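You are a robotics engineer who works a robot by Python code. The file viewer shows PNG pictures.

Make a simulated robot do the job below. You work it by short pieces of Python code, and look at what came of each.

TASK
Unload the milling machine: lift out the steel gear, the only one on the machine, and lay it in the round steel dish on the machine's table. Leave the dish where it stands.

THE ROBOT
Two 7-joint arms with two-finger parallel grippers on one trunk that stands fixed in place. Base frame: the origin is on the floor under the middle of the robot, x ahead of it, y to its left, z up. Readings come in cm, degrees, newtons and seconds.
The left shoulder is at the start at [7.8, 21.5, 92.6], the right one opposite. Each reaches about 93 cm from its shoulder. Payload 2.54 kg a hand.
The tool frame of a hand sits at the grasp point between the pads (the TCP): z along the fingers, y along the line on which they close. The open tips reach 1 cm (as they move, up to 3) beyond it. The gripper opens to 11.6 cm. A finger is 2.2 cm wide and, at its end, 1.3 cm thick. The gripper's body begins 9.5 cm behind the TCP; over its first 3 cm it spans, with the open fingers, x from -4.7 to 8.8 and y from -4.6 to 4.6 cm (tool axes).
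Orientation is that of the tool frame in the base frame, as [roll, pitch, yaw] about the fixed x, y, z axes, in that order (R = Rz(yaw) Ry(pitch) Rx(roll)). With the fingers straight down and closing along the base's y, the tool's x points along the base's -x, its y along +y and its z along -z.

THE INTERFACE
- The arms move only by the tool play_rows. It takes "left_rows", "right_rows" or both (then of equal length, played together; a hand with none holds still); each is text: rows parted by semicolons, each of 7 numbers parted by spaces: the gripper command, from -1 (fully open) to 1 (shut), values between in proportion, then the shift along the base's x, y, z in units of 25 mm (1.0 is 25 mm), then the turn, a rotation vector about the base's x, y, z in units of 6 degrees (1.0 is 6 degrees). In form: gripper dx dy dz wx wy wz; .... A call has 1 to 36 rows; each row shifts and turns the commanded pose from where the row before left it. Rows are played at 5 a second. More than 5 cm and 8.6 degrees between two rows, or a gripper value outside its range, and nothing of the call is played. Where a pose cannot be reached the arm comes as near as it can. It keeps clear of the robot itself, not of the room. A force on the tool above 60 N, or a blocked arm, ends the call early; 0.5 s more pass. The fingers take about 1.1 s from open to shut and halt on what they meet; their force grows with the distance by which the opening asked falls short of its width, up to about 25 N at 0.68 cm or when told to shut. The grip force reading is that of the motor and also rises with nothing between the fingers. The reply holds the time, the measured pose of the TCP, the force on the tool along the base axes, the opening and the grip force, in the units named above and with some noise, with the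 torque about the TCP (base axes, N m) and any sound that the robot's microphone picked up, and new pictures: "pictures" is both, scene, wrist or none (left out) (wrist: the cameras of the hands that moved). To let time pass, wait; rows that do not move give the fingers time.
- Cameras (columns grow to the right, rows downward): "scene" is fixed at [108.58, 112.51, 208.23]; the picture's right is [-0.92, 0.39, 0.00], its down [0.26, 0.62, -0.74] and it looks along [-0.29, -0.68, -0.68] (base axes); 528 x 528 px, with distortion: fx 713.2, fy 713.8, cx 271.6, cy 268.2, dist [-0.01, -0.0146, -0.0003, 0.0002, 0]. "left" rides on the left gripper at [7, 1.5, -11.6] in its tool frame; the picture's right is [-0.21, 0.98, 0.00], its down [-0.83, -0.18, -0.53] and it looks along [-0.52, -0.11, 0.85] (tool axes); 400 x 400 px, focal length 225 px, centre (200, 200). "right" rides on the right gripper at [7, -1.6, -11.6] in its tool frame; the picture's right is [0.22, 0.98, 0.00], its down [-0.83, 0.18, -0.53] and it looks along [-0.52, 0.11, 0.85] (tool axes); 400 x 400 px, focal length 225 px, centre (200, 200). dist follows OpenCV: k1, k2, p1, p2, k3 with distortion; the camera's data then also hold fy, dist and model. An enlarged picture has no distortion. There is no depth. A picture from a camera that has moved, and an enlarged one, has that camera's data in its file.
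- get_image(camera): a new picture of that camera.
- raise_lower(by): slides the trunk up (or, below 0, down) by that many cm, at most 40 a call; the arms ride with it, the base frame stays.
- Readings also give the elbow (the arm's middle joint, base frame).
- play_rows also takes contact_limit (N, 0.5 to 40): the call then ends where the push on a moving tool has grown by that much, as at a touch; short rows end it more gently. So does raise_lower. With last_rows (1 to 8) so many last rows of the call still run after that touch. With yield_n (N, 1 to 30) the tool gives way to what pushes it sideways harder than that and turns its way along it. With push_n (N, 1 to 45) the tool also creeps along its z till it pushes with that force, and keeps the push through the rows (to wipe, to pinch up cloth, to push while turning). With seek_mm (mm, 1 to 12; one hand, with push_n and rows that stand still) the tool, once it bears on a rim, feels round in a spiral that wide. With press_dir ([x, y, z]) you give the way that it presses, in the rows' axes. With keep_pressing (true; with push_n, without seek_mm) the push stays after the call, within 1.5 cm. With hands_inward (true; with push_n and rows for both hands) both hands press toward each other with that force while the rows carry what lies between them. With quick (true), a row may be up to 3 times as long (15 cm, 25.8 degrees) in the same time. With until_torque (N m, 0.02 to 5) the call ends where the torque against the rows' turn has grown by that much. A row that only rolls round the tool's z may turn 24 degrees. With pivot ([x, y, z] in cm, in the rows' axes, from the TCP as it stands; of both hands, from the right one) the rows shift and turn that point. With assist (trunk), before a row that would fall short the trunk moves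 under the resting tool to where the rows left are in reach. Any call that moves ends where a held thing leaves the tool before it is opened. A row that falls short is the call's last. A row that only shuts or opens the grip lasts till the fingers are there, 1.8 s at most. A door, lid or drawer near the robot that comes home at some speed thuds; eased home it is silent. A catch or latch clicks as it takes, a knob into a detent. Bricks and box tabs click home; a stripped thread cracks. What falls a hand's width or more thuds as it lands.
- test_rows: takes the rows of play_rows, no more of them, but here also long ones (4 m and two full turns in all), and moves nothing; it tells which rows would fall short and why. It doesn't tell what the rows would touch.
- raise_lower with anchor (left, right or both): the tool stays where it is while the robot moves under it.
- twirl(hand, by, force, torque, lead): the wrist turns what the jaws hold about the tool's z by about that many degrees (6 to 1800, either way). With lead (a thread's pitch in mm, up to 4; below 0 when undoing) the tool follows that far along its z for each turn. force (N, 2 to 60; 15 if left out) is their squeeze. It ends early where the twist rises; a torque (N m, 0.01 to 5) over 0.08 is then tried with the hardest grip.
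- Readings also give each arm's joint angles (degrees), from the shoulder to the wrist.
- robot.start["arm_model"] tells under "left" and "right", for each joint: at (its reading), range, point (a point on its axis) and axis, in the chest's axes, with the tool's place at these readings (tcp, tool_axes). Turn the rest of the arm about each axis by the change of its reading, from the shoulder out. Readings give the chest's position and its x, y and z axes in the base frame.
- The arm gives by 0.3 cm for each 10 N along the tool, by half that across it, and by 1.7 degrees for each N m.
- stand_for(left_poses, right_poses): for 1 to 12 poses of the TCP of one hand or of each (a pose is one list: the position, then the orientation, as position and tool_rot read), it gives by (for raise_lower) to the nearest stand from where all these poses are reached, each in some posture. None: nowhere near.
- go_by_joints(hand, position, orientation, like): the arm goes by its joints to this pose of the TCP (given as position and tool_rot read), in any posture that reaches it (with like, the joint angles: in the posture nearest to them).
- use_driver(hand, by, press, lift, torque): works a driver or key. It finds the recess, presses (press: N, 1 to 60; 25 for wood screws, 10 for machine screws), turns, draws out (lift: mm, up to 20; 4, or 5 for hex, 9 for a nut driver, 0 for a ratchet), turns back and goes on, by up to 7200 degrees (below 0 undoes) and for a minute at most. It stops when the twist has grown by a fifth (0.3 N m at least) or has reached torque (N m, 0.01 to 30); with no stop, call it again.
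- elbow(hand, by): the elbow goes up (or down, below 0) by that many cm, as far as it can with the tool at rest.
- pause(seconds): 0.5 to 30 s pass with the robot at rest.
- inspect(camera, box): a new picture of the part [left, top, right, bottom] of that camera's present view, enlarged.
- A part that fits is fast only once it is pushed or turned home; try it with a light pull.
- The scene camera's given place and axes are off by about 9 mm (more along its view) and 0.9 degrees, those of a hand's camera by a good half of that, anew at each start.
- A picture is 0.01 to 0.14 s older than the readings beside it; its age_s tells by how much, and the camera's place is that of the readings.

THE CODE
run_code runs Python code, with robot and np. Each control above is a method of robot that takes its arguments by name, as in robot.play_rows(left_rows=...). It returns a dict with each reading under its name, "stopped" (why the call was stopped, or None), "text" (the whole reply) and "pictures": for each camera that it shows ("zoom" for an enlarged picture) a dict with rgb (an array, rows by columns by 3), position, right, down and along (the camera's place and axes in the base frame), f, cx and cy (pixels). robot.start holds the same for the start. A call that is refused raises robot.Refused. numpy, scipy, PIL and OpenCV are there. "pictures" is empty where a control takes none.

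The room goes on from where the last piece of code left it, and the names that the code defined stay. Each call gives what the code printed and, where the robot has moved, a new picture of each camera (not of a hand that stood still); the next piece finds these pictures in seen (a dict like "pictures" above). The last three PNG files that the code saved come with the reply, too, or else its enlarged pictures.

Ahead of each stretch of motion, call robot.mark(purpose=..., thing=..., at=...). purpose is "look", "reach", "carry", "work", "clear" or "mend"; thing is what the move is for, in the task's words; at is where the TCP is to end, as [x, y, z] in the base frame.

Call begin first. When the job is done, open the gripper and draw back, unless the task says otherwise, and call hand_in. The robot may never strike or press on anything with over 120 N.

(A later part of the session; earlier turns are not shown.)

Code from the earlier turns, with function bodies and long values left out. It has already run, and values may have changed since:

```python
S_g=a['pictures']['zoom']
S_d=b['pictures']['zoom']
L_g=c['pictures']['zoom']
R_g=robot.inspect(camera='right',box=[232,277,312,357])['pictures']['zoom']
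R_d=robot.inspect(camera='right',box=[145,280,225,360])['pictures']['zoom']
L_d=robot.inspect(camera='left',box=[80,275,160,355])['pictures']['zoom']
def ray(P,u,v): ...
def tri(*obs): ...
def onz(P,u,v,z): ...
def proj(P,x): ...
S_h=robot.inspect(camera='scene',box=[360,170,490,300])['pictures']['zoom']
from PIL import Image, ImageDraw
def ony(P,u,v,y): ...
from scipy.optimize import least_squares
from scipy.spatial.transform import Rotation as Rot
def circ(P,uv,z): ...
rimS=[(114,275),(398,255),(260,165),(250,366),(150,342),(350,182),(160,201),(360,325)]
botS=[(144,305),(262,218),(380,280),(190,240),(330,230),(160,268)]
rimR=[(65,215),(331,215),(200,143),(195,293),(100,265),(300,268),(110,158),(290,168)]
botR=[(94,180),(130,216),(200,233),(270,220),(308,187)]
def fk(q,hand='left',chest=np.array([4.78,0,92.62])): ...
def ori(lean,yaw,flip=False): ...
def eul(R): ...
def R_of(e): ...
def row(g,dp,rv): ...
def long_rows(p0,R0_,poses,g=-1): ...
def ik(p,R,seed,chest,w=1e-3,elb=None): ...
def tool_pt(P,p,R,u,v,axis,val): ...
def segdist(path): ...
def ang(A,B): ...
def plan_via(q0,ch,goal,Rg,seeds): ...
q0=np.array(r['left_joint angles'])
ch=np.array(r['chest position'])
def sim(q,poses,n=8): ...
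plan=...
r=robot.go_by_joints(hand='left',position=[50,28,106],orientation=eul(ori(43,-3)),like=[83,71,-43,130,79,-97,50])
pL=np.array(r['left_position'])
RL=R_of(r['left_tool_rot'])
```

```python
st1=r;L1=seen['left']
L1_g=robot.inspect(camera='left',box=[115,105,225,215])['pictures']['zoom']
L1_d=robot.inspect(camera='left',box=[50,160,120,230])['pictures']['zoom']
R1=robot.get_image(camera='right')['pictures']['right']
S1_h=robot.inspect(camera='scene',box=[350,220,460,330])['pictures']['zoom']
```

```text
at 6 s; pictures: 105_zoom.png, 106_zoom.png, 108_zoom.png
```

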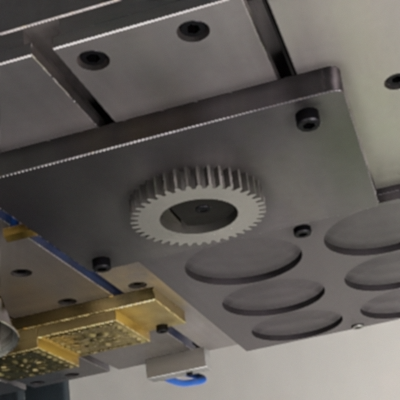

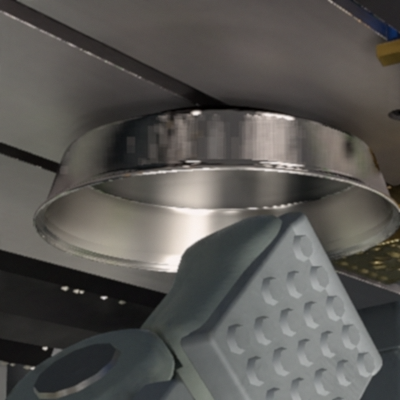

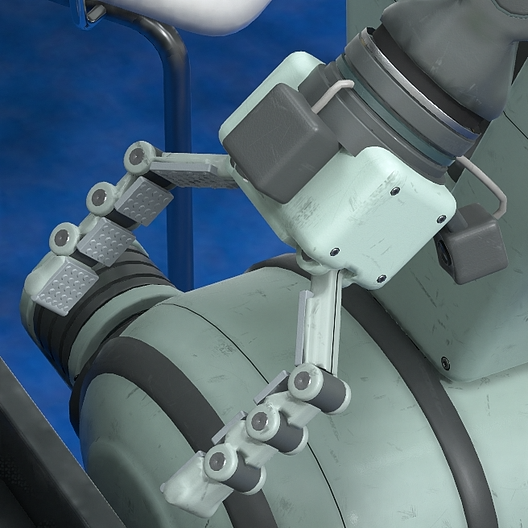

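```python
print(tri((L_g,215,197),(L1_g,199,216)),tri((L_g,215,197),(L1_g,199,216),(R_g,202,205),(S_g,255,221)))
def gcmd(w): return 1-2*w/11.6
def ease(n):
    t=np.linspace(0,1,n+1);return (1-np.cos(np.pi*t))/2
cur={'p':np.array([50,28,106.]),'R':ori(43,-3),'g':-1}
def mk(p,R,n,g=None,ctrl=None):
    p=np.array(p,float);s=ease(n);rv=Rot.from_matrix(R@cur['R'].T).as_rotvec()
    from math import comb
    C=[cur['p']]+[np.array(c,float) for c in (ctrl or [])]+[p];m=len(C)-1
    P=np.array([sum(comb(m,k)*t**k*(1-t)**(m-k)*C[k] for k in range(m+1)) for t in s])
    g=cur['g'] if g is None else g
    return '; '.join(row(g,P[i+1]-P[i],rv*(s[i+1]-s[i])) for i in range(n)),P
def short(r): print({k:v for k,v in r.items() if k.startswith('left') or k in('stopped','time')})
def mv(p,R,n,g=None,ctrl=None,**kw):
    rows,P=mk(p,R,n,g,ctrl)
    r=robot.play_rows(left_rows=rows,**kw)
    cur.update(p=np.array(p,float),R=R,g=cur['g'] if g is None else g)
    if r['stopped']: cur.update(p=np.array(r['left_position']),R=R_of(r['left_tool_rot']))
    short(r);return r
robot.mark(purpose='reach',thing='steel gear',at=[79.6,18.1,90.0])
st2=mv([75.5,18.2,95.3],ori(42,-3),11,g=gcmd(9.8))
```

```text
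(array([79.76, 17.6 , 89.04]), [0.12, 0.12]) (array([80.69, 17.83, 88.68]), [0.34, 0.6, 0.83, 0.56])
{'stopped': None, 'time': 9.1, 'left_position': [75.56, 18.1, 95.24], 'left_tool_rot': [-179.9, 42.2, 177.2], 'left_ft_force': [0.3, 0.4, 0.4], 'left_torque': [0.0, -0.03, 0.02], 'left_grip_width': 9.78, 'left_finger_force': 0.0, 'left_joint angles': [81.7, 37.0, -64.5, 87.4, 53.4, -78.8, 42.3], 'left_elbow': [36.67, 41.0, 101.41], "left joints allow a turn about the tool's z of": [220.0, -190.0]}
at 9 s; pictures: scene, left
```

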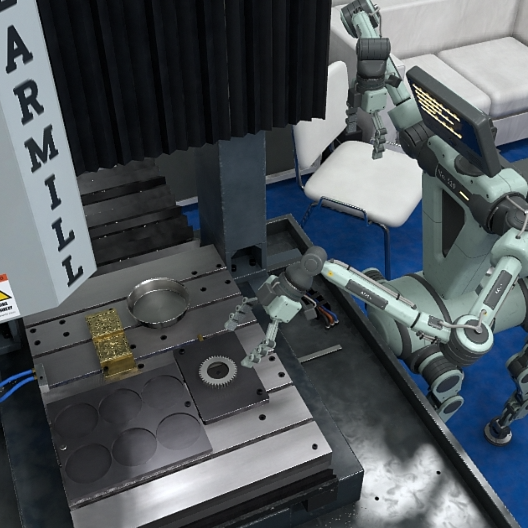

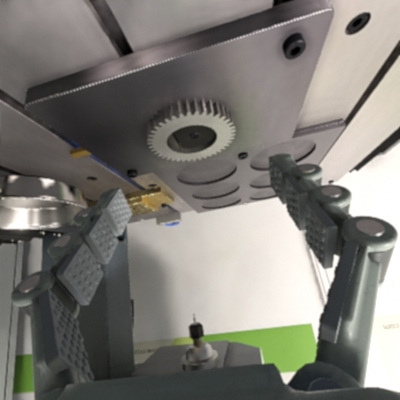

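```python
L2=seen['left']
def zoom(cam,box,name=None,scale=2):
    P=robot.inspect(camera=cam,box=box)['pictures']['zoom']
    if name:
        n=P['rgb'].shape
        Image.fromarray(P['rgb']).resize((n[1]*scale,n[0]*scale),Image.LANCZOS).save(name+'.png')
    return P
L2_g=zoom('left',[120,70,260,210],'L2g')
S2_h=zoom('scene',[185,290,290,395],'S2h')
R2_h=zoom('right',[225,295,325,395],'R2h')
```

```text
at 9 s; pictures: L2g.png, S2h.png, R2h.png
```

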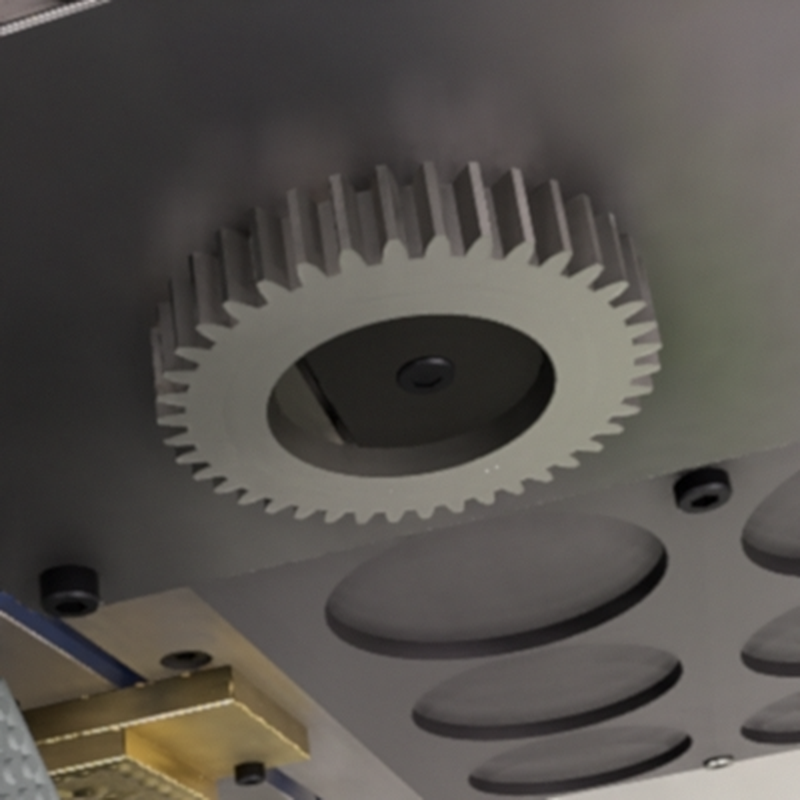

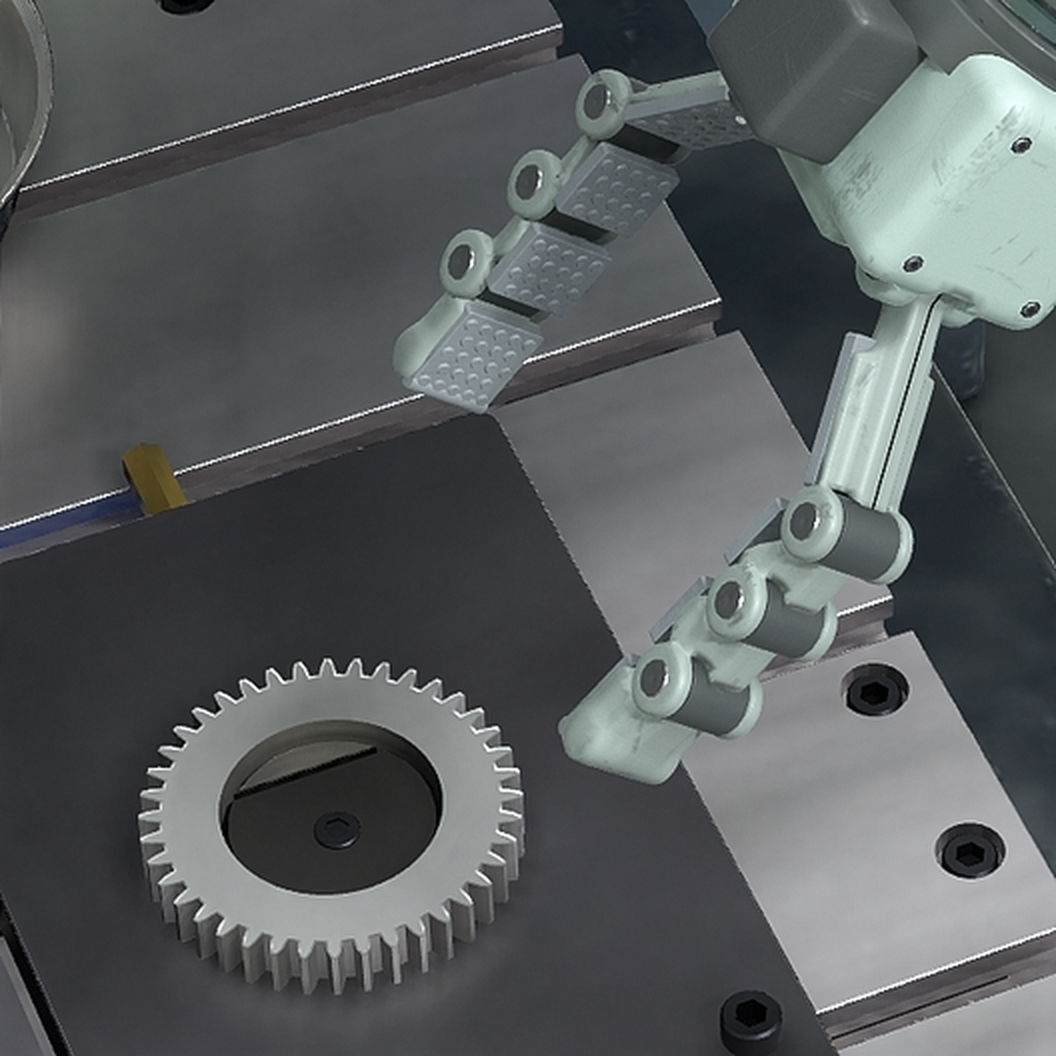

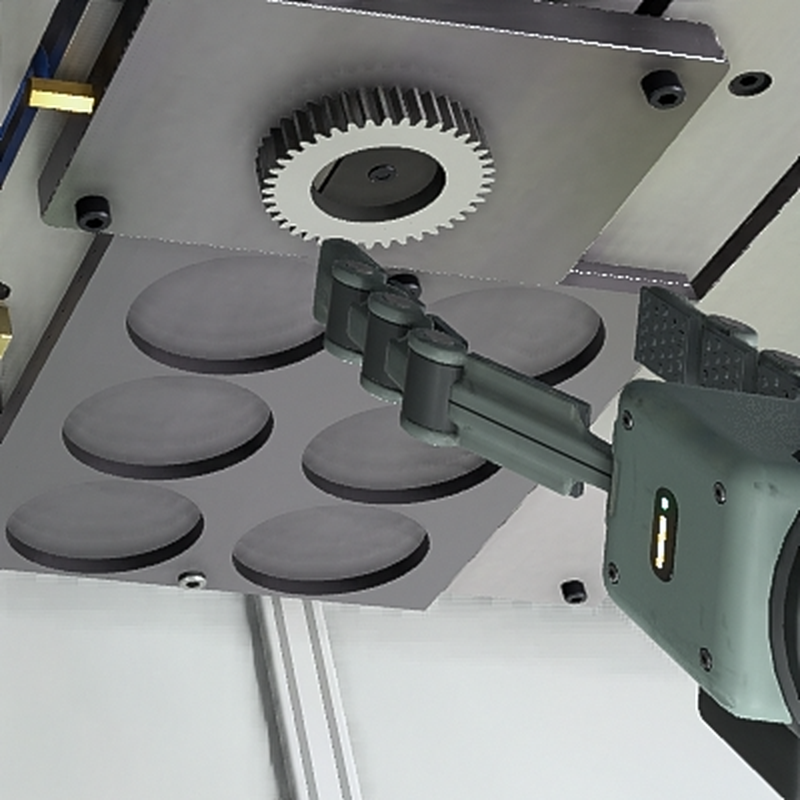

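```python
L2_a=zoom('left',[45,180,145,280],'L2a')
L2_b=zoom('left',[260,140,360,240],'L2b')
L2_d=zoom('left',[0,145,110,255],'L2d')
```

```text
at 9 s; pictures: L2a.png, L2b.png, L2d.png
```

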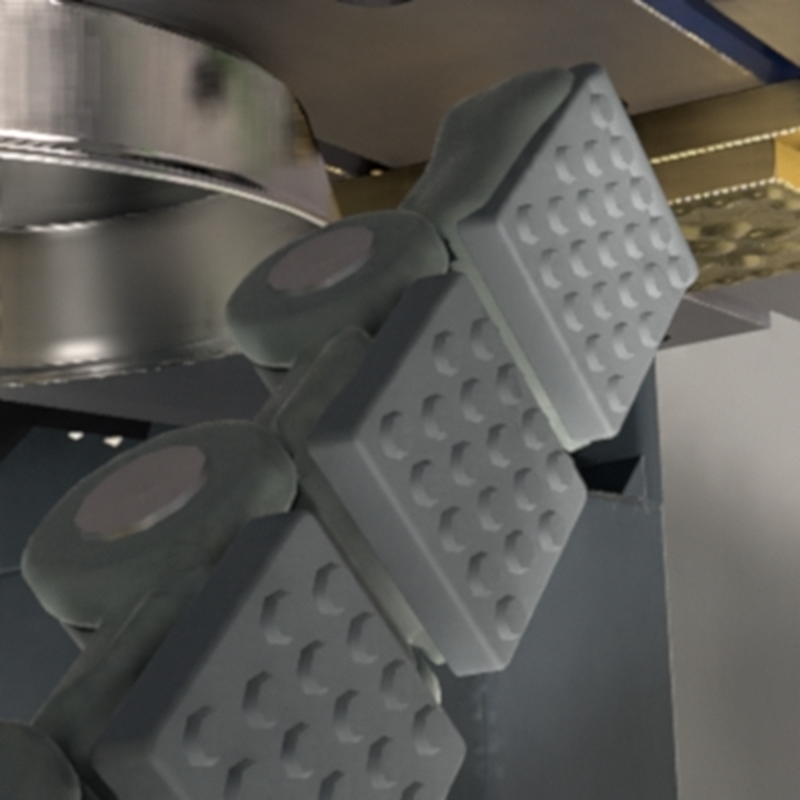

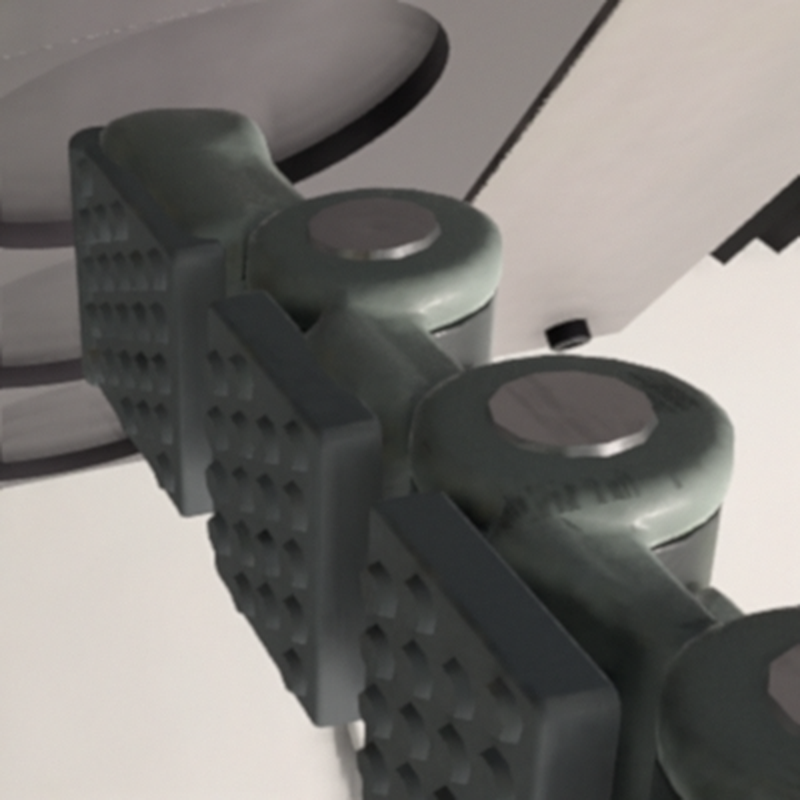

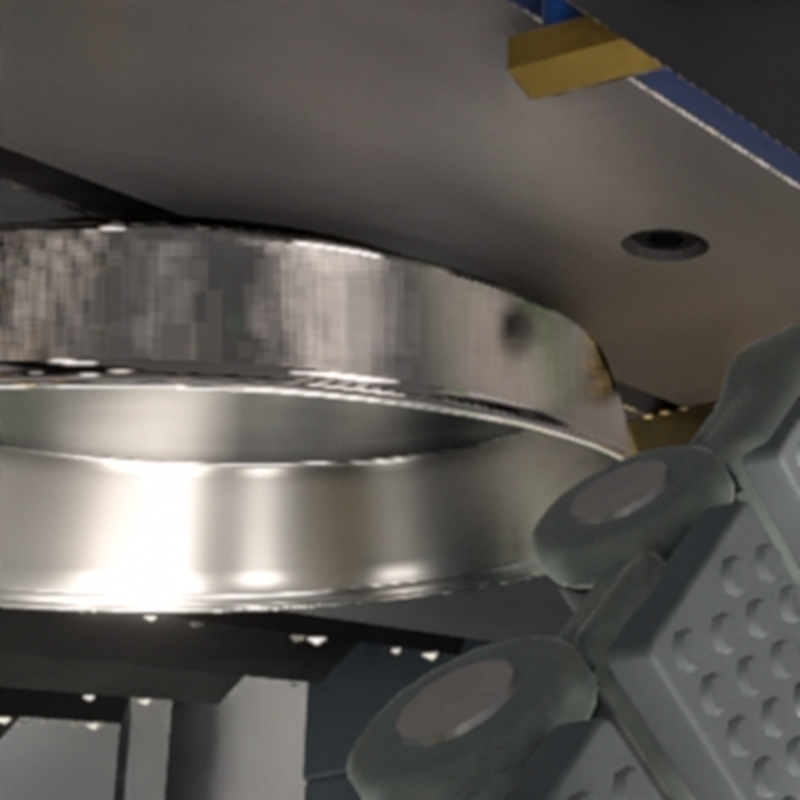

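```python
def h(*uv): return [(u/2,v/2) for u,v in uv]
V={'Sg':(S_g,0),'Sd':(S_d,0),'S2':(S2_h,0),'S1':(S1_h,0),'S0h':(S_h,0),'Lg':(L_g,1),'Ld':(L_d,1),'L1g':(L1_g,1),'L1d':(L1_d,1),'L2g':(L2_g,1),'L2a':(L2_a,1),'L2b':(L2_b,1),'L2d':(L2_d,1),'L2':(L2,1),'Rg':(R_g,2),'Rd':(R_d,2),'R2':(R2_h,2)}
SC={'S2':2,'L2g':2,'L2a':2,'L2b':2,'L2d':2,'R2':2}
W={'screw':{'Sg':(258,231),'Lg':(221,188),'Rg':(204,199),'L1g':(202,209),'L2g':(426,376),'S2':(337,829),'R2':(381,173)},
'A':{'Sg':(96,134),'Lg':(72,272),'Rg':(21,228),'L1g':(101,267),'L2g':(71,603),'R2':(91,220)},
'B':{'Sg':(438,311),'Lg':(362,76),'Rg':(381,151),'L1g':(308,124),'S2':(751,1015),'R2':(668,96),'L2':(296,50.5)},
'C':{'Sg':(121,365),'Lg':(336,265),'Rg':(218,273),'L1g':(302,234),'L2g':(704,497)},
'H1':{'Sg':(492,170),'Rg':(270,20),'L1g':(93,60),'S2':(874,689)},
'H2':{'Rg':(357,31),'L1g':(193,31),'S2':(970,850)},
'H3':{'Sg':(450,427),'R2':(750,84),'L2':(358,23.5)},
'H4':{'Sg':(16,77),'Sd':(279,428),'Ld':(363,155),'Rd':(329,185),'L2d':(665,245)},
'H5':{'Sd':(455,216),'Rd':(183,17),'Ld':(66,29)},
'pin':{'L2g':(718,762),'R2':(192,580),'L1g':(357,326)}}
CIR={'bore':{'L2g':[(267,413),(556,375),(440,314),(380,477),(310,350),(520,332),(510,440),(300,457)],'S2':[(219,808),(441,803),(335,720),(328,895),(250,748),(415,750),(410,868),(250,869)],'R2':[(310,188),(445,180),(380,146),(375,221)],'Lg':[(167,199),(263,194),(214,166),(216,228)]},
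'tip':{'L2g':[(394,239),(439,236),(484,237),(528,241),(568,253),(598,264),(622,283),(645,303),(657,323),(662,346),(346,250),(303,264),(261,282),(227,303),(197,326),(176,350),(164,374),(330,522),(394,522),(460,512)],'S2':[(328,659),(139,819),(523,795),(337,954)]},
'gbot':{'L2g':[(382,165),(428,161),(473,162),(516,168),(555,180),(335,175),(292,190),(256,208),(222,229)],'S2':[(337,994),(308,993),(368,990)]},
'rim':{'Sd':rimS,'Rd':rimR,'Ld':[(49,208),(336,240),(190,143),(220,304)],'L1d':[(33,220),(100,175),(220,164),(330,175),(100,260)],'L2d':[(100,384),(300,388),(500,418),(100,612),(300,607)]},
'floor':{'Sd':botS,'Rd':botR,'Ld':[(95,175),(130,217),(215,240),(290,228)],'L1d':[(130,200),(220,209),(300,202)],'L2d':[(60,456),(230,464),(420,455)]},
'base':{'Sd':[(258,391),(320,380),(200,381)],'Rd':[(195,104),(130,118),(260,116)],'Ld':[(195,105),(130,114),(270,121)],'L1d':[(210,109),(120,121),(300,118)],'L2d':[(150,222),(330,238),(500,285)]}}
def pose(r): return np.array(r['left_position']),R_of(r['left_tool_rot']),r['left_grip_width']
ST={0:pose(robot.start),1:pose(st1),2:pose(st2)}
ZI={0:0,1:0,2:1}
# finger features: (view,state,kind,sx,sy,uv)
FF=[('S2',2,'tip',-1,-1,(410,386)),('S2',2,'tip',1,-1,(485,413)),('S2',2,'pb',-1,-1,(468,312)),('S2',2,'pb',1,-1,(543,340)),
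('S2',2,'k1',-1,-1,(461,261)),('S2',2,'k2',-1,-1,(528,183)),('S2',2,'k3',-1,-1,(596,101)),('S2',2,'k1',-1,1,(654,678)),('S2',2,'k2',-1,1,(729,601)),('S2',2,'k3',-1,1,(804,521)),
('L2a',2,'tip',1,-1,(602,64)),('L2a',2,'tip',-1,-1,(698,274)),('L2a',2,'pb',1,-1,(496,220)),('L2a',2,'pb',-1,-1,(617,436)),('L2a',2,'k1',1,-1,(320,258)),('L2a',2,'k2',1,-1,(139,491)),
('L2b',2,'tip',1,1,(70,138)),('L2b',2,'tip',-1,1,(84,376)),('L2b',2,'pb',1,1,(175,250)),('L2b',2,'pb',-1,1,(182,517)),('L2b',2,'k1',1,1,(374,225)),('L2b',2,'k2',1,1,(573,409)),('L2',2,'k3',1,1,(370,226.5)),('L2',2,'k3',1,-1,(28,284)),
('R2',2,'tip',1,1,(642,287)),('R2',2,'tip',-1,1,(634,361)),('R2',2,'k1',1,-1,(355,267)),('R2',2,'k2',1,-1,(394,299)),('R2',2,'k3',1,-1,(438,337)),
('S1',1,'k1',-1,-1,(61,238)),('S1',1,'k2',-1,-1,(98,197)),('S1',1,'k3',-1,-1,(136,157)),('S1',1,'k1',-1,1,(217,461)),('S1',1,'k2',-1,1,(259,421)),('S1',1,'k3',-1,1,(302,381)),
('S0h',0,'k1',-1,1,(275,433)),('S0h',0,'k2',-1,1,(283,396)),('S0h',0,'k3',-1,1,(291,358))]
def corr(P,c):
    B=np.array([P['right'],P['down'],P['along']]).T
    B2=B@Rot.from_rotvec(np.radians(c[3:])).as_matrix()
    Q=dict(P);Q.update(position=P['position']+B@c[:3],right=B2[:,0],down=B2[:,1],along=B2[:,2]);return Q
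def fpt(f,st,kind,sx,sy):
    p,R,w=ST[st];zt=f[7+ZI[st]]
    if kind=='tip': x=[sx*f[0],sy*w/2,zt]
    elif kind=='pb': x=[sx*f[0],sy*w/2,zt-f[1]]
    else: x=[sx*f[2],sy*(w/2+f[3]),zt-f[3+int(kind[1])]]
    return p+R@np.array(x)
def unpack(x):
    n=len(W);return x[:18].reshape(3,6),dict(zip(W,x[18:18+3*n].reshape(n,3))),x[18+3*n:24+3*n],x[24+3*n:32+3*n],x[32+3*n:]
def circles(g,d): return {'bore':(g[0],g[1],g[2],g[3]),'tip':(g[0],g[1],g[2],g[4]),'gbot':(g[0],g[1],g[5],g[4]),'rim':(d[0],d[1],d[2],d[3]),'floor':(d[0],d[1],d[4],d[5]),'base':(d[0],d[1],d[6],d[7])}
def cres(P,u,v,c):
    def f(u,v):
        p,d=ray(P,u,v);q=p+d*(c[2]-p[2])/d[2];return np.hypot(q[0]-c[0],q[1]-c[1])-c[3]
    f0=f(u,v);return f0/np.hypot(f(u+1,v)-f0,f(u,v+1)-f0)
def res(x,show=False):
    c,Wp,g,d,f=unpack(x);Q={k:corr(P,c[i]) for k,(P,i) in V.items()};o=[]
    for k,ob in W.items():
        for vw,uv in ob.items():
            e=proj(Q[vw],Wp[k])-np.array(uv)/SC.get(vw,1);o+=list(e/1.5)
            if show and abs(e).max()>3: print(k,vw,e)
    C=circles(g,d)
    for k,ob in CIR.items():
        for vw,l in ob.items():
            e=[cres(Q[vw],u/SC.get(vw,1),v/SC.get(vw,1),C[k]) for u,v in l];o+=list(np.array(e)/2)
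            if show and np.abs(e).max()>3: print(k,vw,np.array(e))
    for vw,st,kind,sx,sy,uv in FF:
        e=proj(Q[vw],fpt(f,st,kind,sx,sy))-np.array(uv)/SC.get(vw,1);o+=list(e/2)
        if show and abs(e).max()>3: print(vw,kind,sx,sy,e)
    o+=list((c/np.array([[.9,.9,1.5,.9,.9,.9],[.5]*6,[.5]*6])).ravel())
    return np.array(o)
x0=np.r_[np.zeros(18),np.concatenate([tri(*[(V[v][0],*(np.array(uv)/SC.get(v,1))) for v,uv in ob.items()])[0] for ob in W.values()]),[80.5,18,88.7,2.35,4.1,87.1],[87,-6.3,89.8,7.5,86.5,6.3,86,6.5],[1.0,2.3,1.3,1.5,2.6,5.2,7.8,1,1.6]]
sol=least_squares(res,x0,loss='soft_l1');c,Wp,g,d,f=unpack(sol.x)
print('rms',np.sqrt(np.mean(res(sol.x,True)**2)));print(c);print(Wp);print('gear',g);print('dish',d);print('finger',f)
```

```text
rim L1d [ 0.08  3.43  0.91 -0.82  0.73]
base Sd [ 1.22  5.53 -1.41]
L2a pb 1 -1 [ 3.76 -1.56]
L2b pb 1 1 [-7.27  2.59]
L2b pb -1 1 [-4.34  1.63]
L2b k1 1 1 [ 2.69 -3.59]
S1 k1 -1 1 [1.34 5.47]
S1 k2 -1 1 [2.04 3.26]
S0h k3 -1 1 [-3.38 -2.37]
rms 0.6697562884655434
[[-0.07  0.04  1.41 -0.04  0.29  0.96]
 [ 0.47  0.26 -0.32  0.56 -0.16  0.56]
 [ 0.24  0.18  0.87  0.5  -0.48  0.53]]
{'screw': array([80.61, 17.94, 87.85]), 'A': array([85.83,  8.74, 87.66]), 'B': array([74.47, 25.93, 87.72]), 'C': array([89.12, 22.37, 87.14]), 'H1': array([67.9 , 17.31, 85.56]), 'H2': array([67.82, 22.26, 85.55]), 'H3': array([76.01, 30.85, 85.65]), 'H4': array([87.97,  1.55, 85.61]), 'H5': array([74.33, -9.58, 85.66]), 'pin': array([114.84,  22.23,  86.86])}
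gear [80.64 17.64 88.3   2.36  4.05 87.1 ]
dish [86.28 -6.5  89.71  7.48 86.81  6.36 86.75  6.38]
finger [1.07 2.25 1.15 1.3  2.5  4.95 7.34 0.45 0.95]
at 9 s; pictures: none, as the robot has not moved
```

```python
Q={k:corr(P,c[i]) for k,(P,i) in V.items()}
print('dish floor centre',tri((Q['Sd'],262,300),(Q['Rd'],202,183),(Q['Ld'],212,172)))
robot.mark(purpose='reach',thing='steel gear',at=[80.6,17.65,89.1])
st3=mv([80.55,17.7,89.15],ori(42,-3),8,ctrl=[[79.3,17.75,91.5]])
L3_g=zoom('left',[85,95,315,325],'L3g')
S3_h=zoom('scene',[175,320,265,410],'S3h')
R3_h=zoom('right',[237,285,307,355],'R3h')
```

```text
dish floor centre (array([86.3 , -6.37, 87.  ]), [0.03, 0.36, 0.39])
{'stopped': None, 'time': 11.1, 'left_position': [80.62, 17.81, 89.17], 'left_tool_rot': [-180.0, 42.2, 177.3], 'left_ft_force': [0.9, 0.0, 0.3], 'left_torque': [-0.02, 0.0, 0.04], 'left_grip_width': 9.78, 'left_finger_force': 0.1, 'left_joint angles': [77.8, 31.5, -66.0, 75.1, 49.7, -69.9, 38.3], 'left_elbow': [38.18, 38.26, 98.72], "left joints allow a turn about the tool's z of": [220.0, -190.0]}
at 11 s; pictures: scene, left, L3g.png, S3h.png, R3h.png
```

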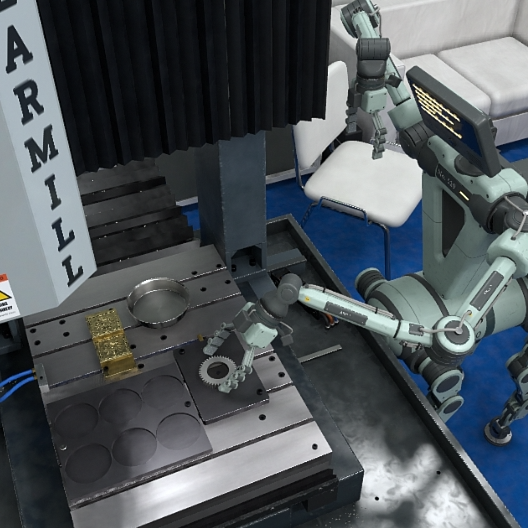

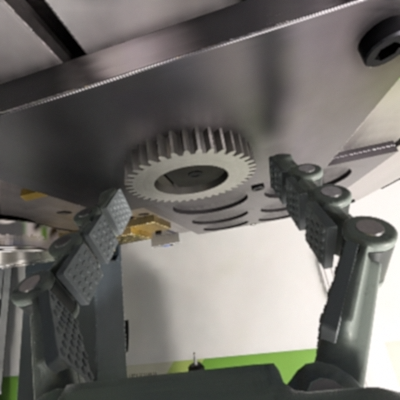

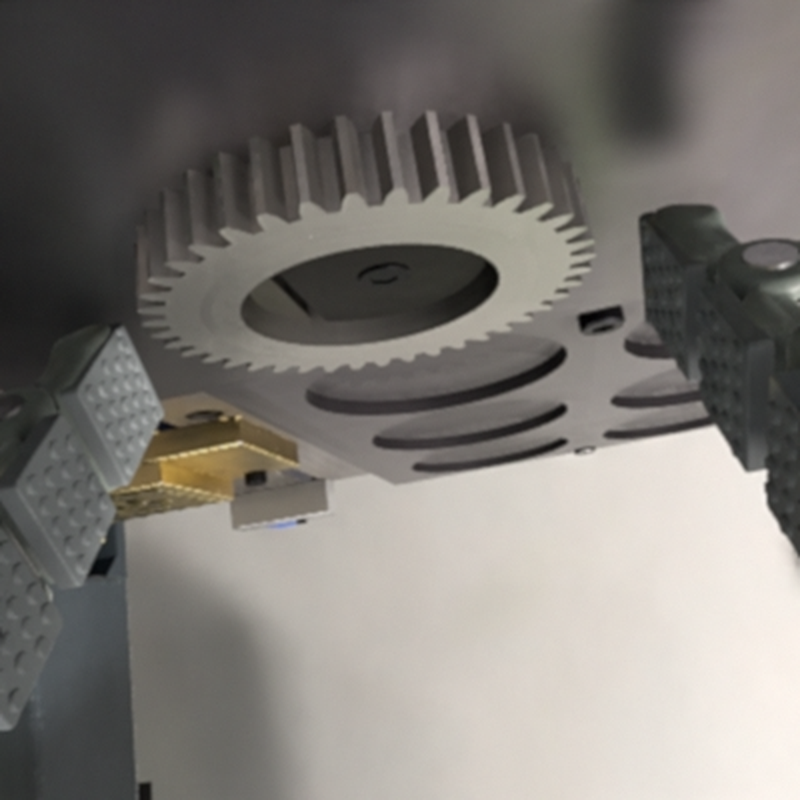

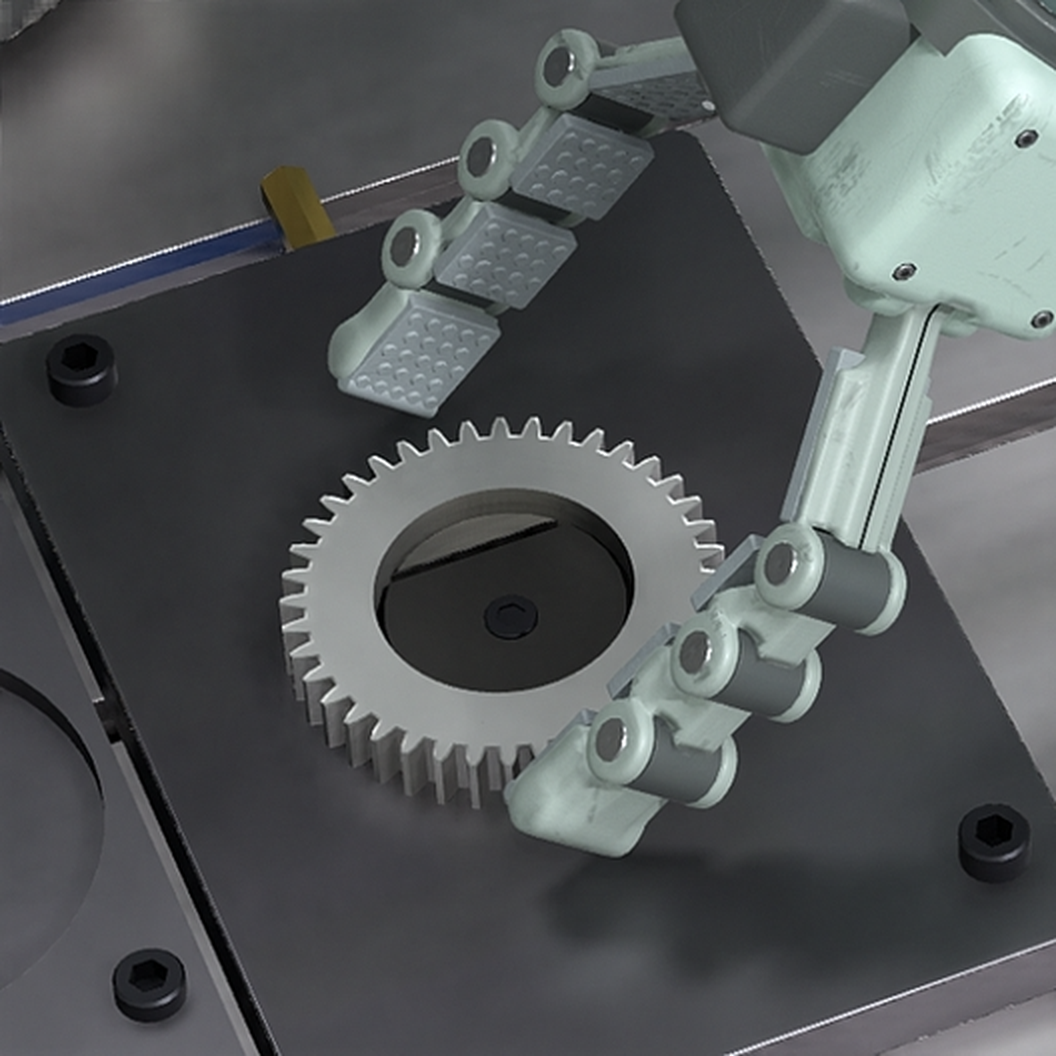

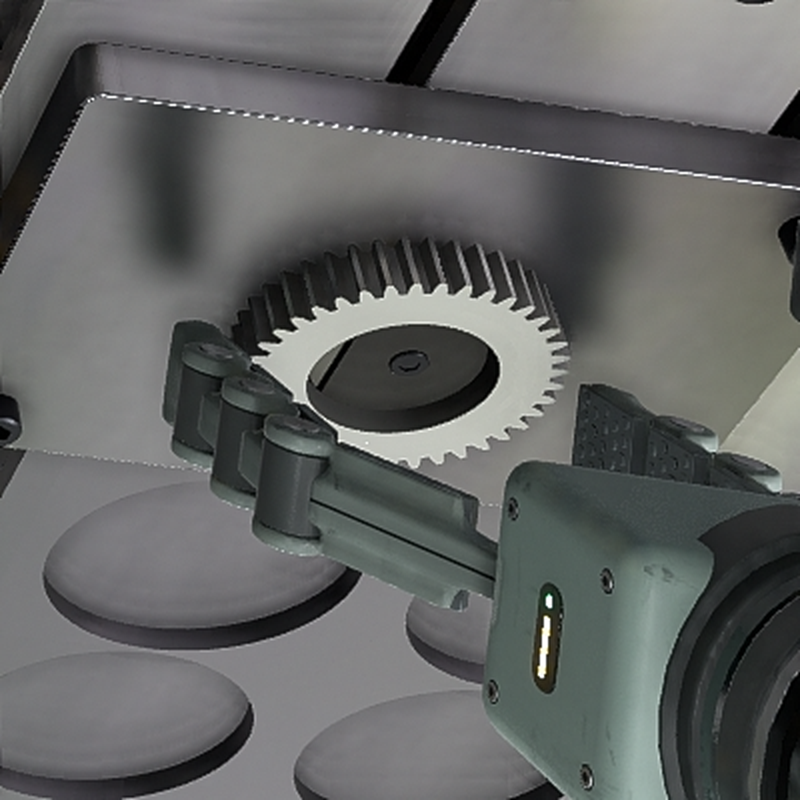

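```python
V.update({'L3g':(L3_g,1),'S3':(S3_h,0),'R3':(R3_h,2)});SC.update({'L3g':2,'S3':2,'R3':2})
W['screw'].update({'L3g':(383,273),'S3':(511,615),'R3':(408,363)});W['A']['S3']=(80,358);W['B']['S3']=(995,830);W['C'].update({'S3':(149,975),'L3g':(603,325)});W['pin']['L3g']=(584,451)
CIR['bore'].update({'L3g':[(241,308),(498,277),(400,243),(345,345)],'S3':[(375,595),(634,585),(505,488),(500,693)]})
CIR['tip'].update({'L3g':[(309,202),(353,194),(397,188),(441,186),(483,189),(520,195),(551,203),(264,214),(223,229),(189,246),(160,263)],'S3':[(502,418),(279,601),(475,762)]})
CIR['gbot'].update({'L3g':[(297,124),(343,116),(389,111),(432,111),(472,115),(507,123),(255,137),(219,153)],'S3':[(476,807),(444,803)]})
ST[3]=pose(st3);ZI[3]=1
FF+=[('S3',3,'tip',-1,-1,(346,390)),('S3',3,'tip',1,-1,(432,417)),('S3',3,'k1',-1,-1,(404,246)),('S3',3,'k2',-1,-1,(481,156)),('S3',3,'k3',-1,-1,(558,65)),('S3',3,'k1',-1,1,(611,738)),('S3',3,'k2',-1,1,(696,652)),('S3',3,'k3',-1,1,(780,564)),('L3g',3,'tip',1,-1,(122,325)),('L3g',3,'tip',1,1,(640,216)),('R3',3,'tip',1,1,(580,385))]
sol=least_squares(res,sol.x,loss='soft_l1');c,Wp,g,d,f=unpack(sol.x)
print('rms',np.sqrt(np.mean(res(sol.x,True)**2)));print(c);print('gear',g);print('dish',d);print('finger',f)
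print([fpt(f,3,'tip',1,s) for s in (-1,1)])
```

```text
tip L3g [0.58 0.65 1.42 1.94 1.88 2.26 3.47 0.5  0.49 0.46 1.83]
rim L1d [ 0.06  4.19  1.69  0.04 -0.34]
base Sd [ 1.24  5.4  -1.39]
L2a pb 1 -1 [ 5.25 -1.75]
L2a pb -1 -1 [3.88 1.43]
L2b pb 1 1 [-8.21  2.51]
L2b pb -1 1 [-5.14  1.66]
L2b k1 1 1 [ 2.68 -3.92]
L2 k3 1 -1 [ 3.05 -0.64]
S1 k1 -1 1 [1.3  5.18]
S1 k2 -1 1 [2.05 3.14]
S0h k1 -1 1 [-3.84 -0.25]
S0h k2 -1 1 [-4.43 -1.43]
S0h k3 -1 1 [-5.02 -1.59]
S3 k1 -1 1 [1.78 3.18]
rms 0.7321695740499448
[[-0.18 -0.07  1.11 -0.07  0.35  0.82]
 [ 0.45  0.32 -0.42  0.68 -0.11  0.58]
 [ 0.15  0.2   0.72  0.61 -0.38  0.52]]
gear [80.59 17.67 88.28  2.36  4.05 87.06]
dish [86.25 -6.49 89.68  7.48 86.75  6.36 86.74  6.43]
finger [1.07 2.26 1.16 1.31 2.53 4.98 7.36 0.33 0.91]
[array([80.21, 12.93, 87.78]), array([80.67, 22.7 , 87.78])]
at 11 s; pictures: none, as the robot has not moved
```

```python
robot.mark(purpose='reach',thing='steel gear',at=[80.6,17.67,89.0])
dp=np.array([0,-0.12,-0.18])
r=robot.play_rows(left_rows='; '.join([row(gcmd(8.4),dp,[0,0,0]),row(1,[0,0,0],[0,0,0]),row(1,[0,0,0],[0,0,0])]))
cur['p']=cur['p']+dp;cur['g']=1;short(r);st4=r
L4_g=zoom('left',[85,95,315,325],'L4g')
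S4_h=zoom('scene',[175,320,265,410],'S4h')
```

```text
{'stopped': None, 'time': 12.5, 'left_position': [80.43, 17.65, 88.99], 'left_tool_rot': [179.9, 42.2, 177.2], 'left_ft_force': [-0.7, 0.1, 0.7], 'left_mean force': [0.12, 0.25, 0.13], 'left_torque': [0.05, -0.02, -0.03], 'left_grip_width': 8.1, 'left_finger_force': 24.9, 'left_joint angles': [77.6, 31.4, -66.0, 75.3, 49.5, -69.8, 38.5], 'left_elbow': [38.06, 38.0, 98.67], "left joints allow a turn about the tool's z of": [220.0, -190.0]}
at 13 s; pictures: scene, left, L4g.png, S4h.png
```

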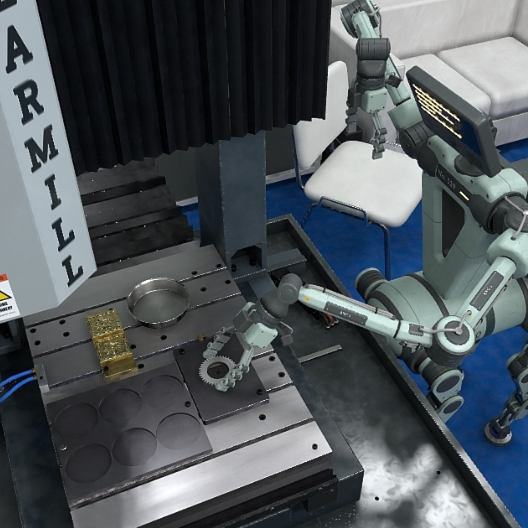

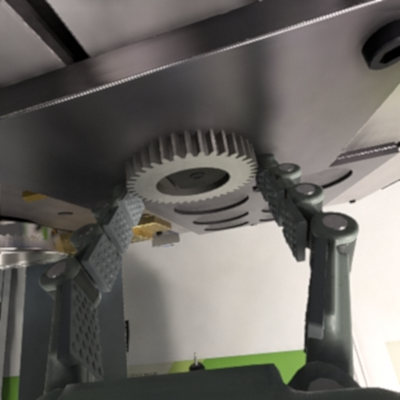

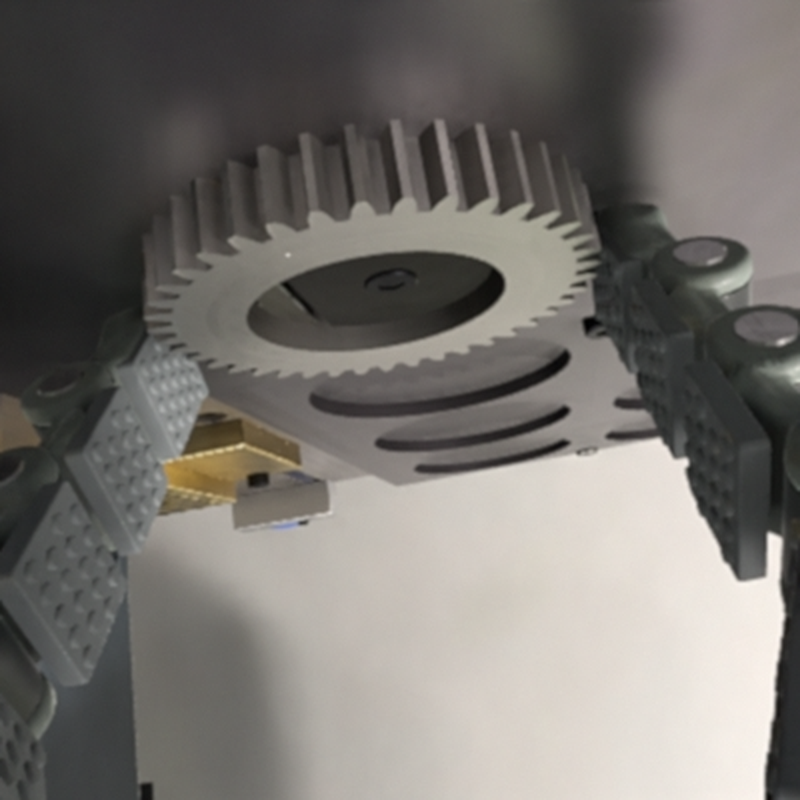

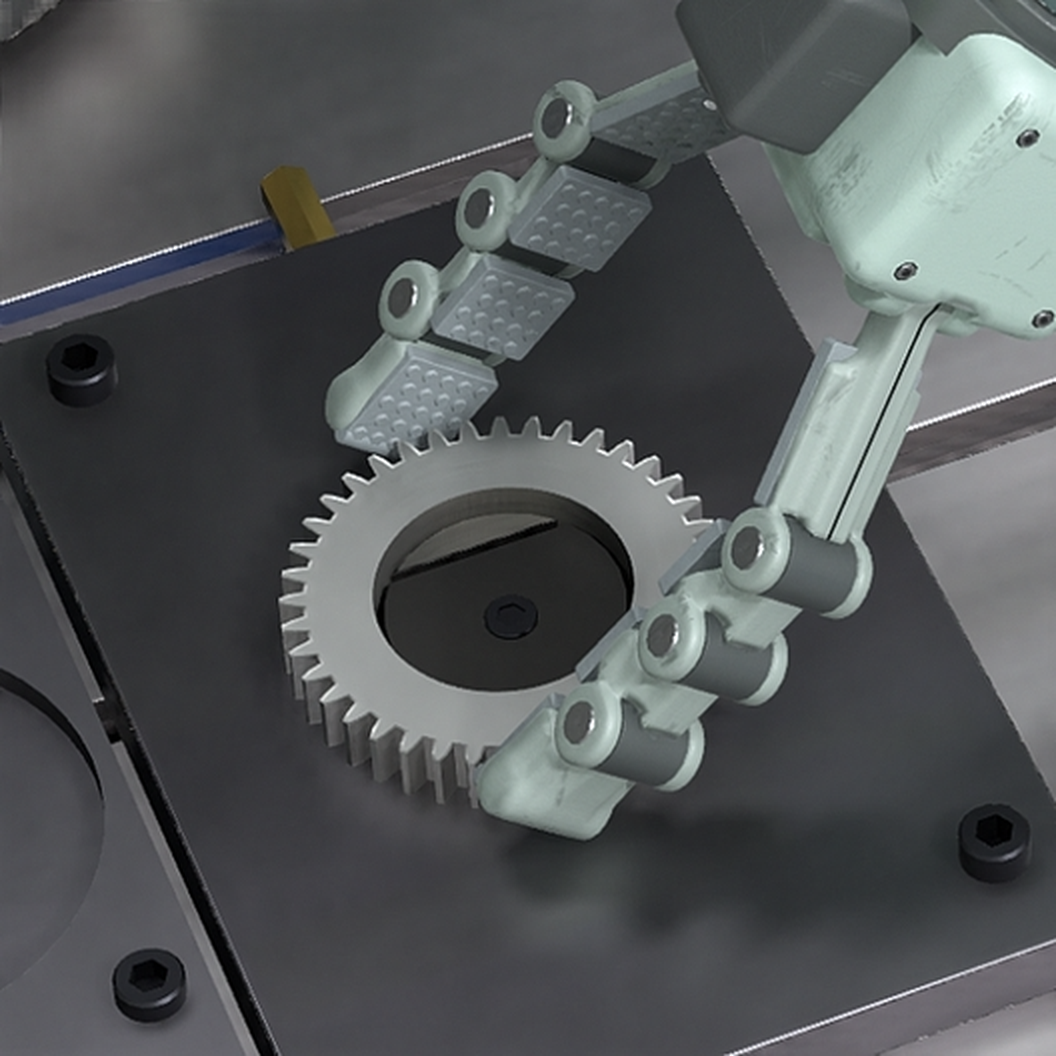

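```python
robot.mark(purpose='carry',thing='steel gear',at=[86.4,-6.5,88.8])
st5=mv(cur['p']+[0,0,3.0],cur['R'],6,contact_limit=15)
L5_g=zoom('left',[85,95,315,325],'L5g')
S5_h=zoom('scene',[175,315,265,405],'S5h')
```

```text
{'stopped': None, 'time': 14.4, 'left_position': [80.67, 17.62, 91.96], 'left_tool_rot': [179.9, 42.2, 177.2], 'left_ft_force': [0.0, -0.2, -2.9], 'left_torque': [-0.02, 0.02, -0.01], 'left_grip_width': 8.1, 'left_finger_force': 25.6, 'left_joint angles': [80.0, 30.8, -64.8, 74.7, 50.8, -72.5, 37.3], 'left_elbow': [38.38, 37.76, 100.05], "left joints allow a turn about the tool's z of": [220.0, -190.0]}
at 14 s; pictures: scene, left, L5g.png, S5h.png
```

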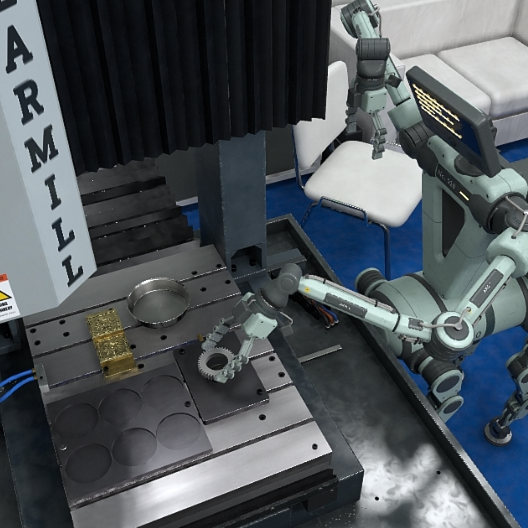

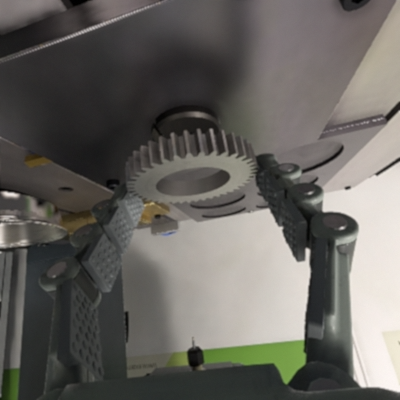

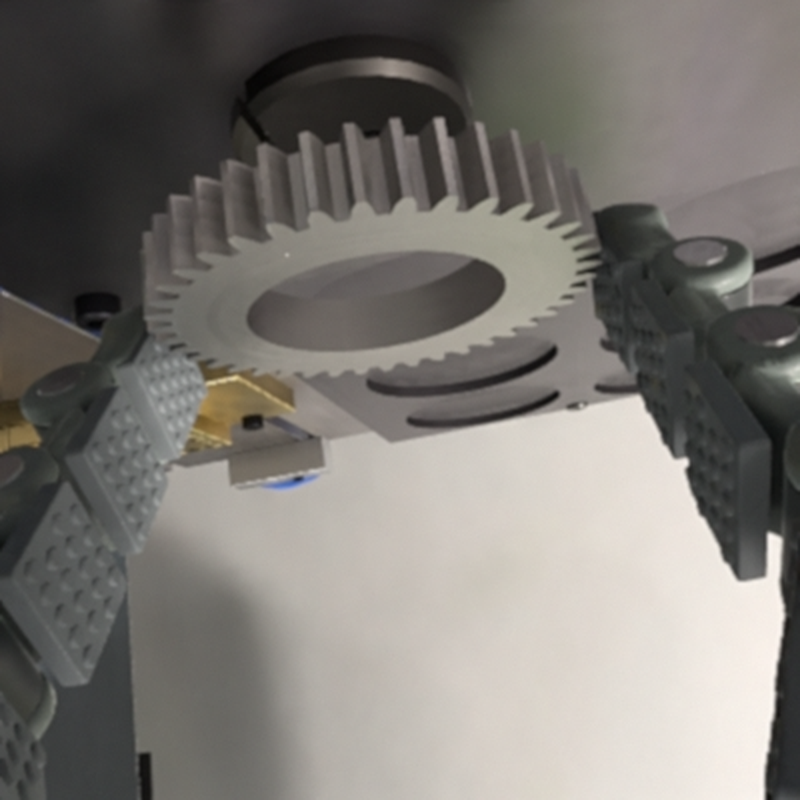

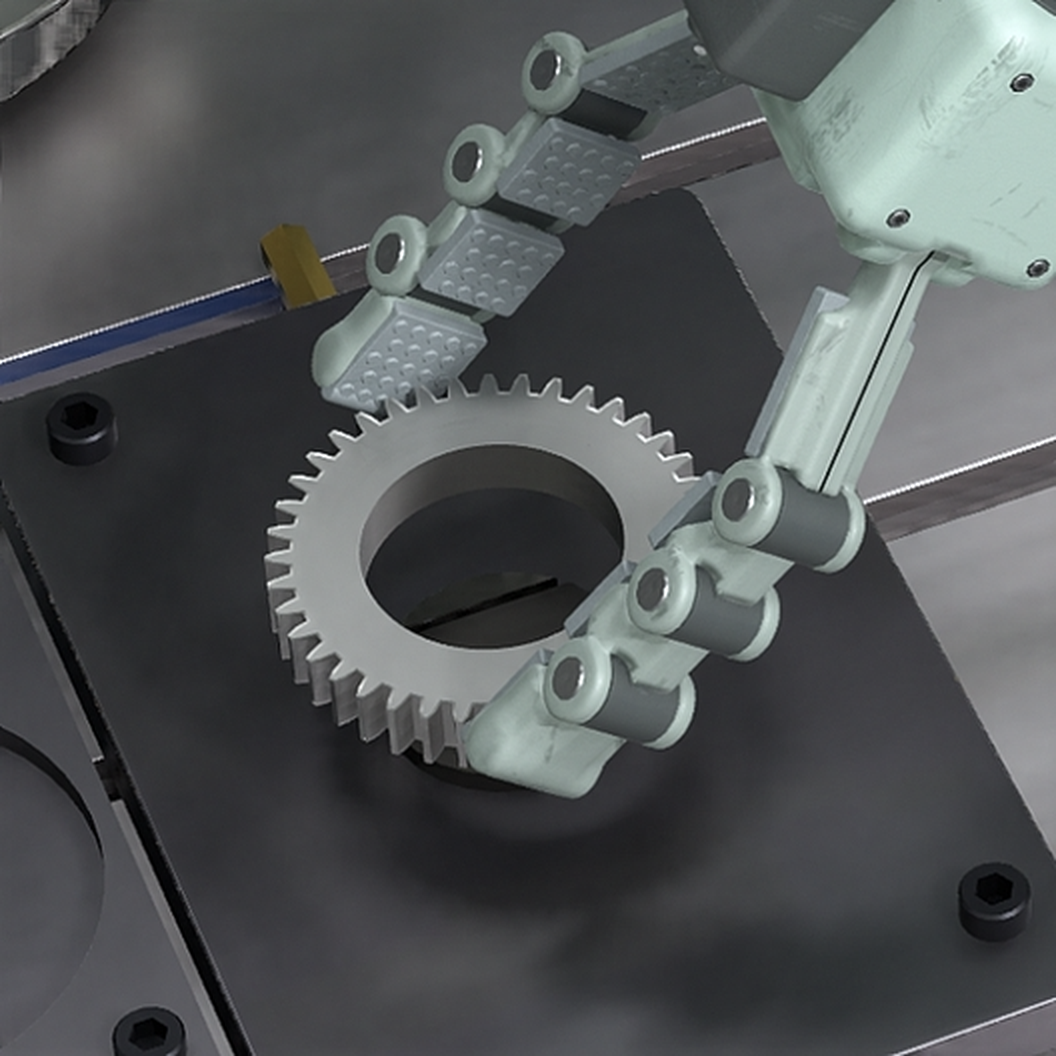

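```python
tgt=[86.6,-6.62,92.8];Rt=ori(42,-19);ct=[[80.8,16,96.3],[86.3,-5.5,96]]
rows,P=mk(tgt,Rt,14,ctrl=ct);print(P.round(1))
t=robot.test_rows(left_rows=rows+'; '+row(1,[0,0,-5],[0,0,0]))['text'];print(t)
if 'every row' in t:
    robot.mark(purpose='carry',thing='steel gear',at=[86.6,-6.6,88.8])
    st6=mv(tgt,Rt,14,ctrl=ct)
    L6=zoom('left',[50,20,340,310],'L6')
    S6=zoom('scene',[112,250,202,340],'S6')
    R6=zoom('right',[147,285,227,365],'R6')
```

```text
[[80.6 17.6 92. ]
 [80.6 17.5 92.1]
 [80.6 17.2 92.6]
 [80.8 16.4 93.2]
 [81.2 14.8 93.9]
 [81.8 12.4 94.6]
 [82.6  9.1 95. ]
 [83.6  5.3 95.2]
 [84.5  1.6 95.1]
 [85.3 -1.7 94.8]
 [85.9 -4.1 94.3]
 [86.3 -5.6 93.7]
 [86.5 -6.3 93.3]
 [86.6 -6.6 92.9]
 [86.6 -6.6 92.8]]
every row is in reach
{'stopped': None, 'time': 17.5, 'left_position': [86.58, -6.52, 92.7], 'left_tool_rot': [-179.8, 41.9, 161.3], 'left_ft_force': [-0.2, -1.1, -3.2], 'left_torque': [0.03, 0.0, -0.01], 'left_grip_width': 8.1, 'left_finger_force': 25.5, 'left_joint angles': [89.1, -8.0, -64.4, 26.3, 56.3, -59.3, 15.1], 'left_elbow': [42.03, 14.77, 104.83], "left joints allow a turn about the tool's z of": [190.0, -160.0]}
at 18 s; pictures: scene, left, L6.png, S6.png, R6.png
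```

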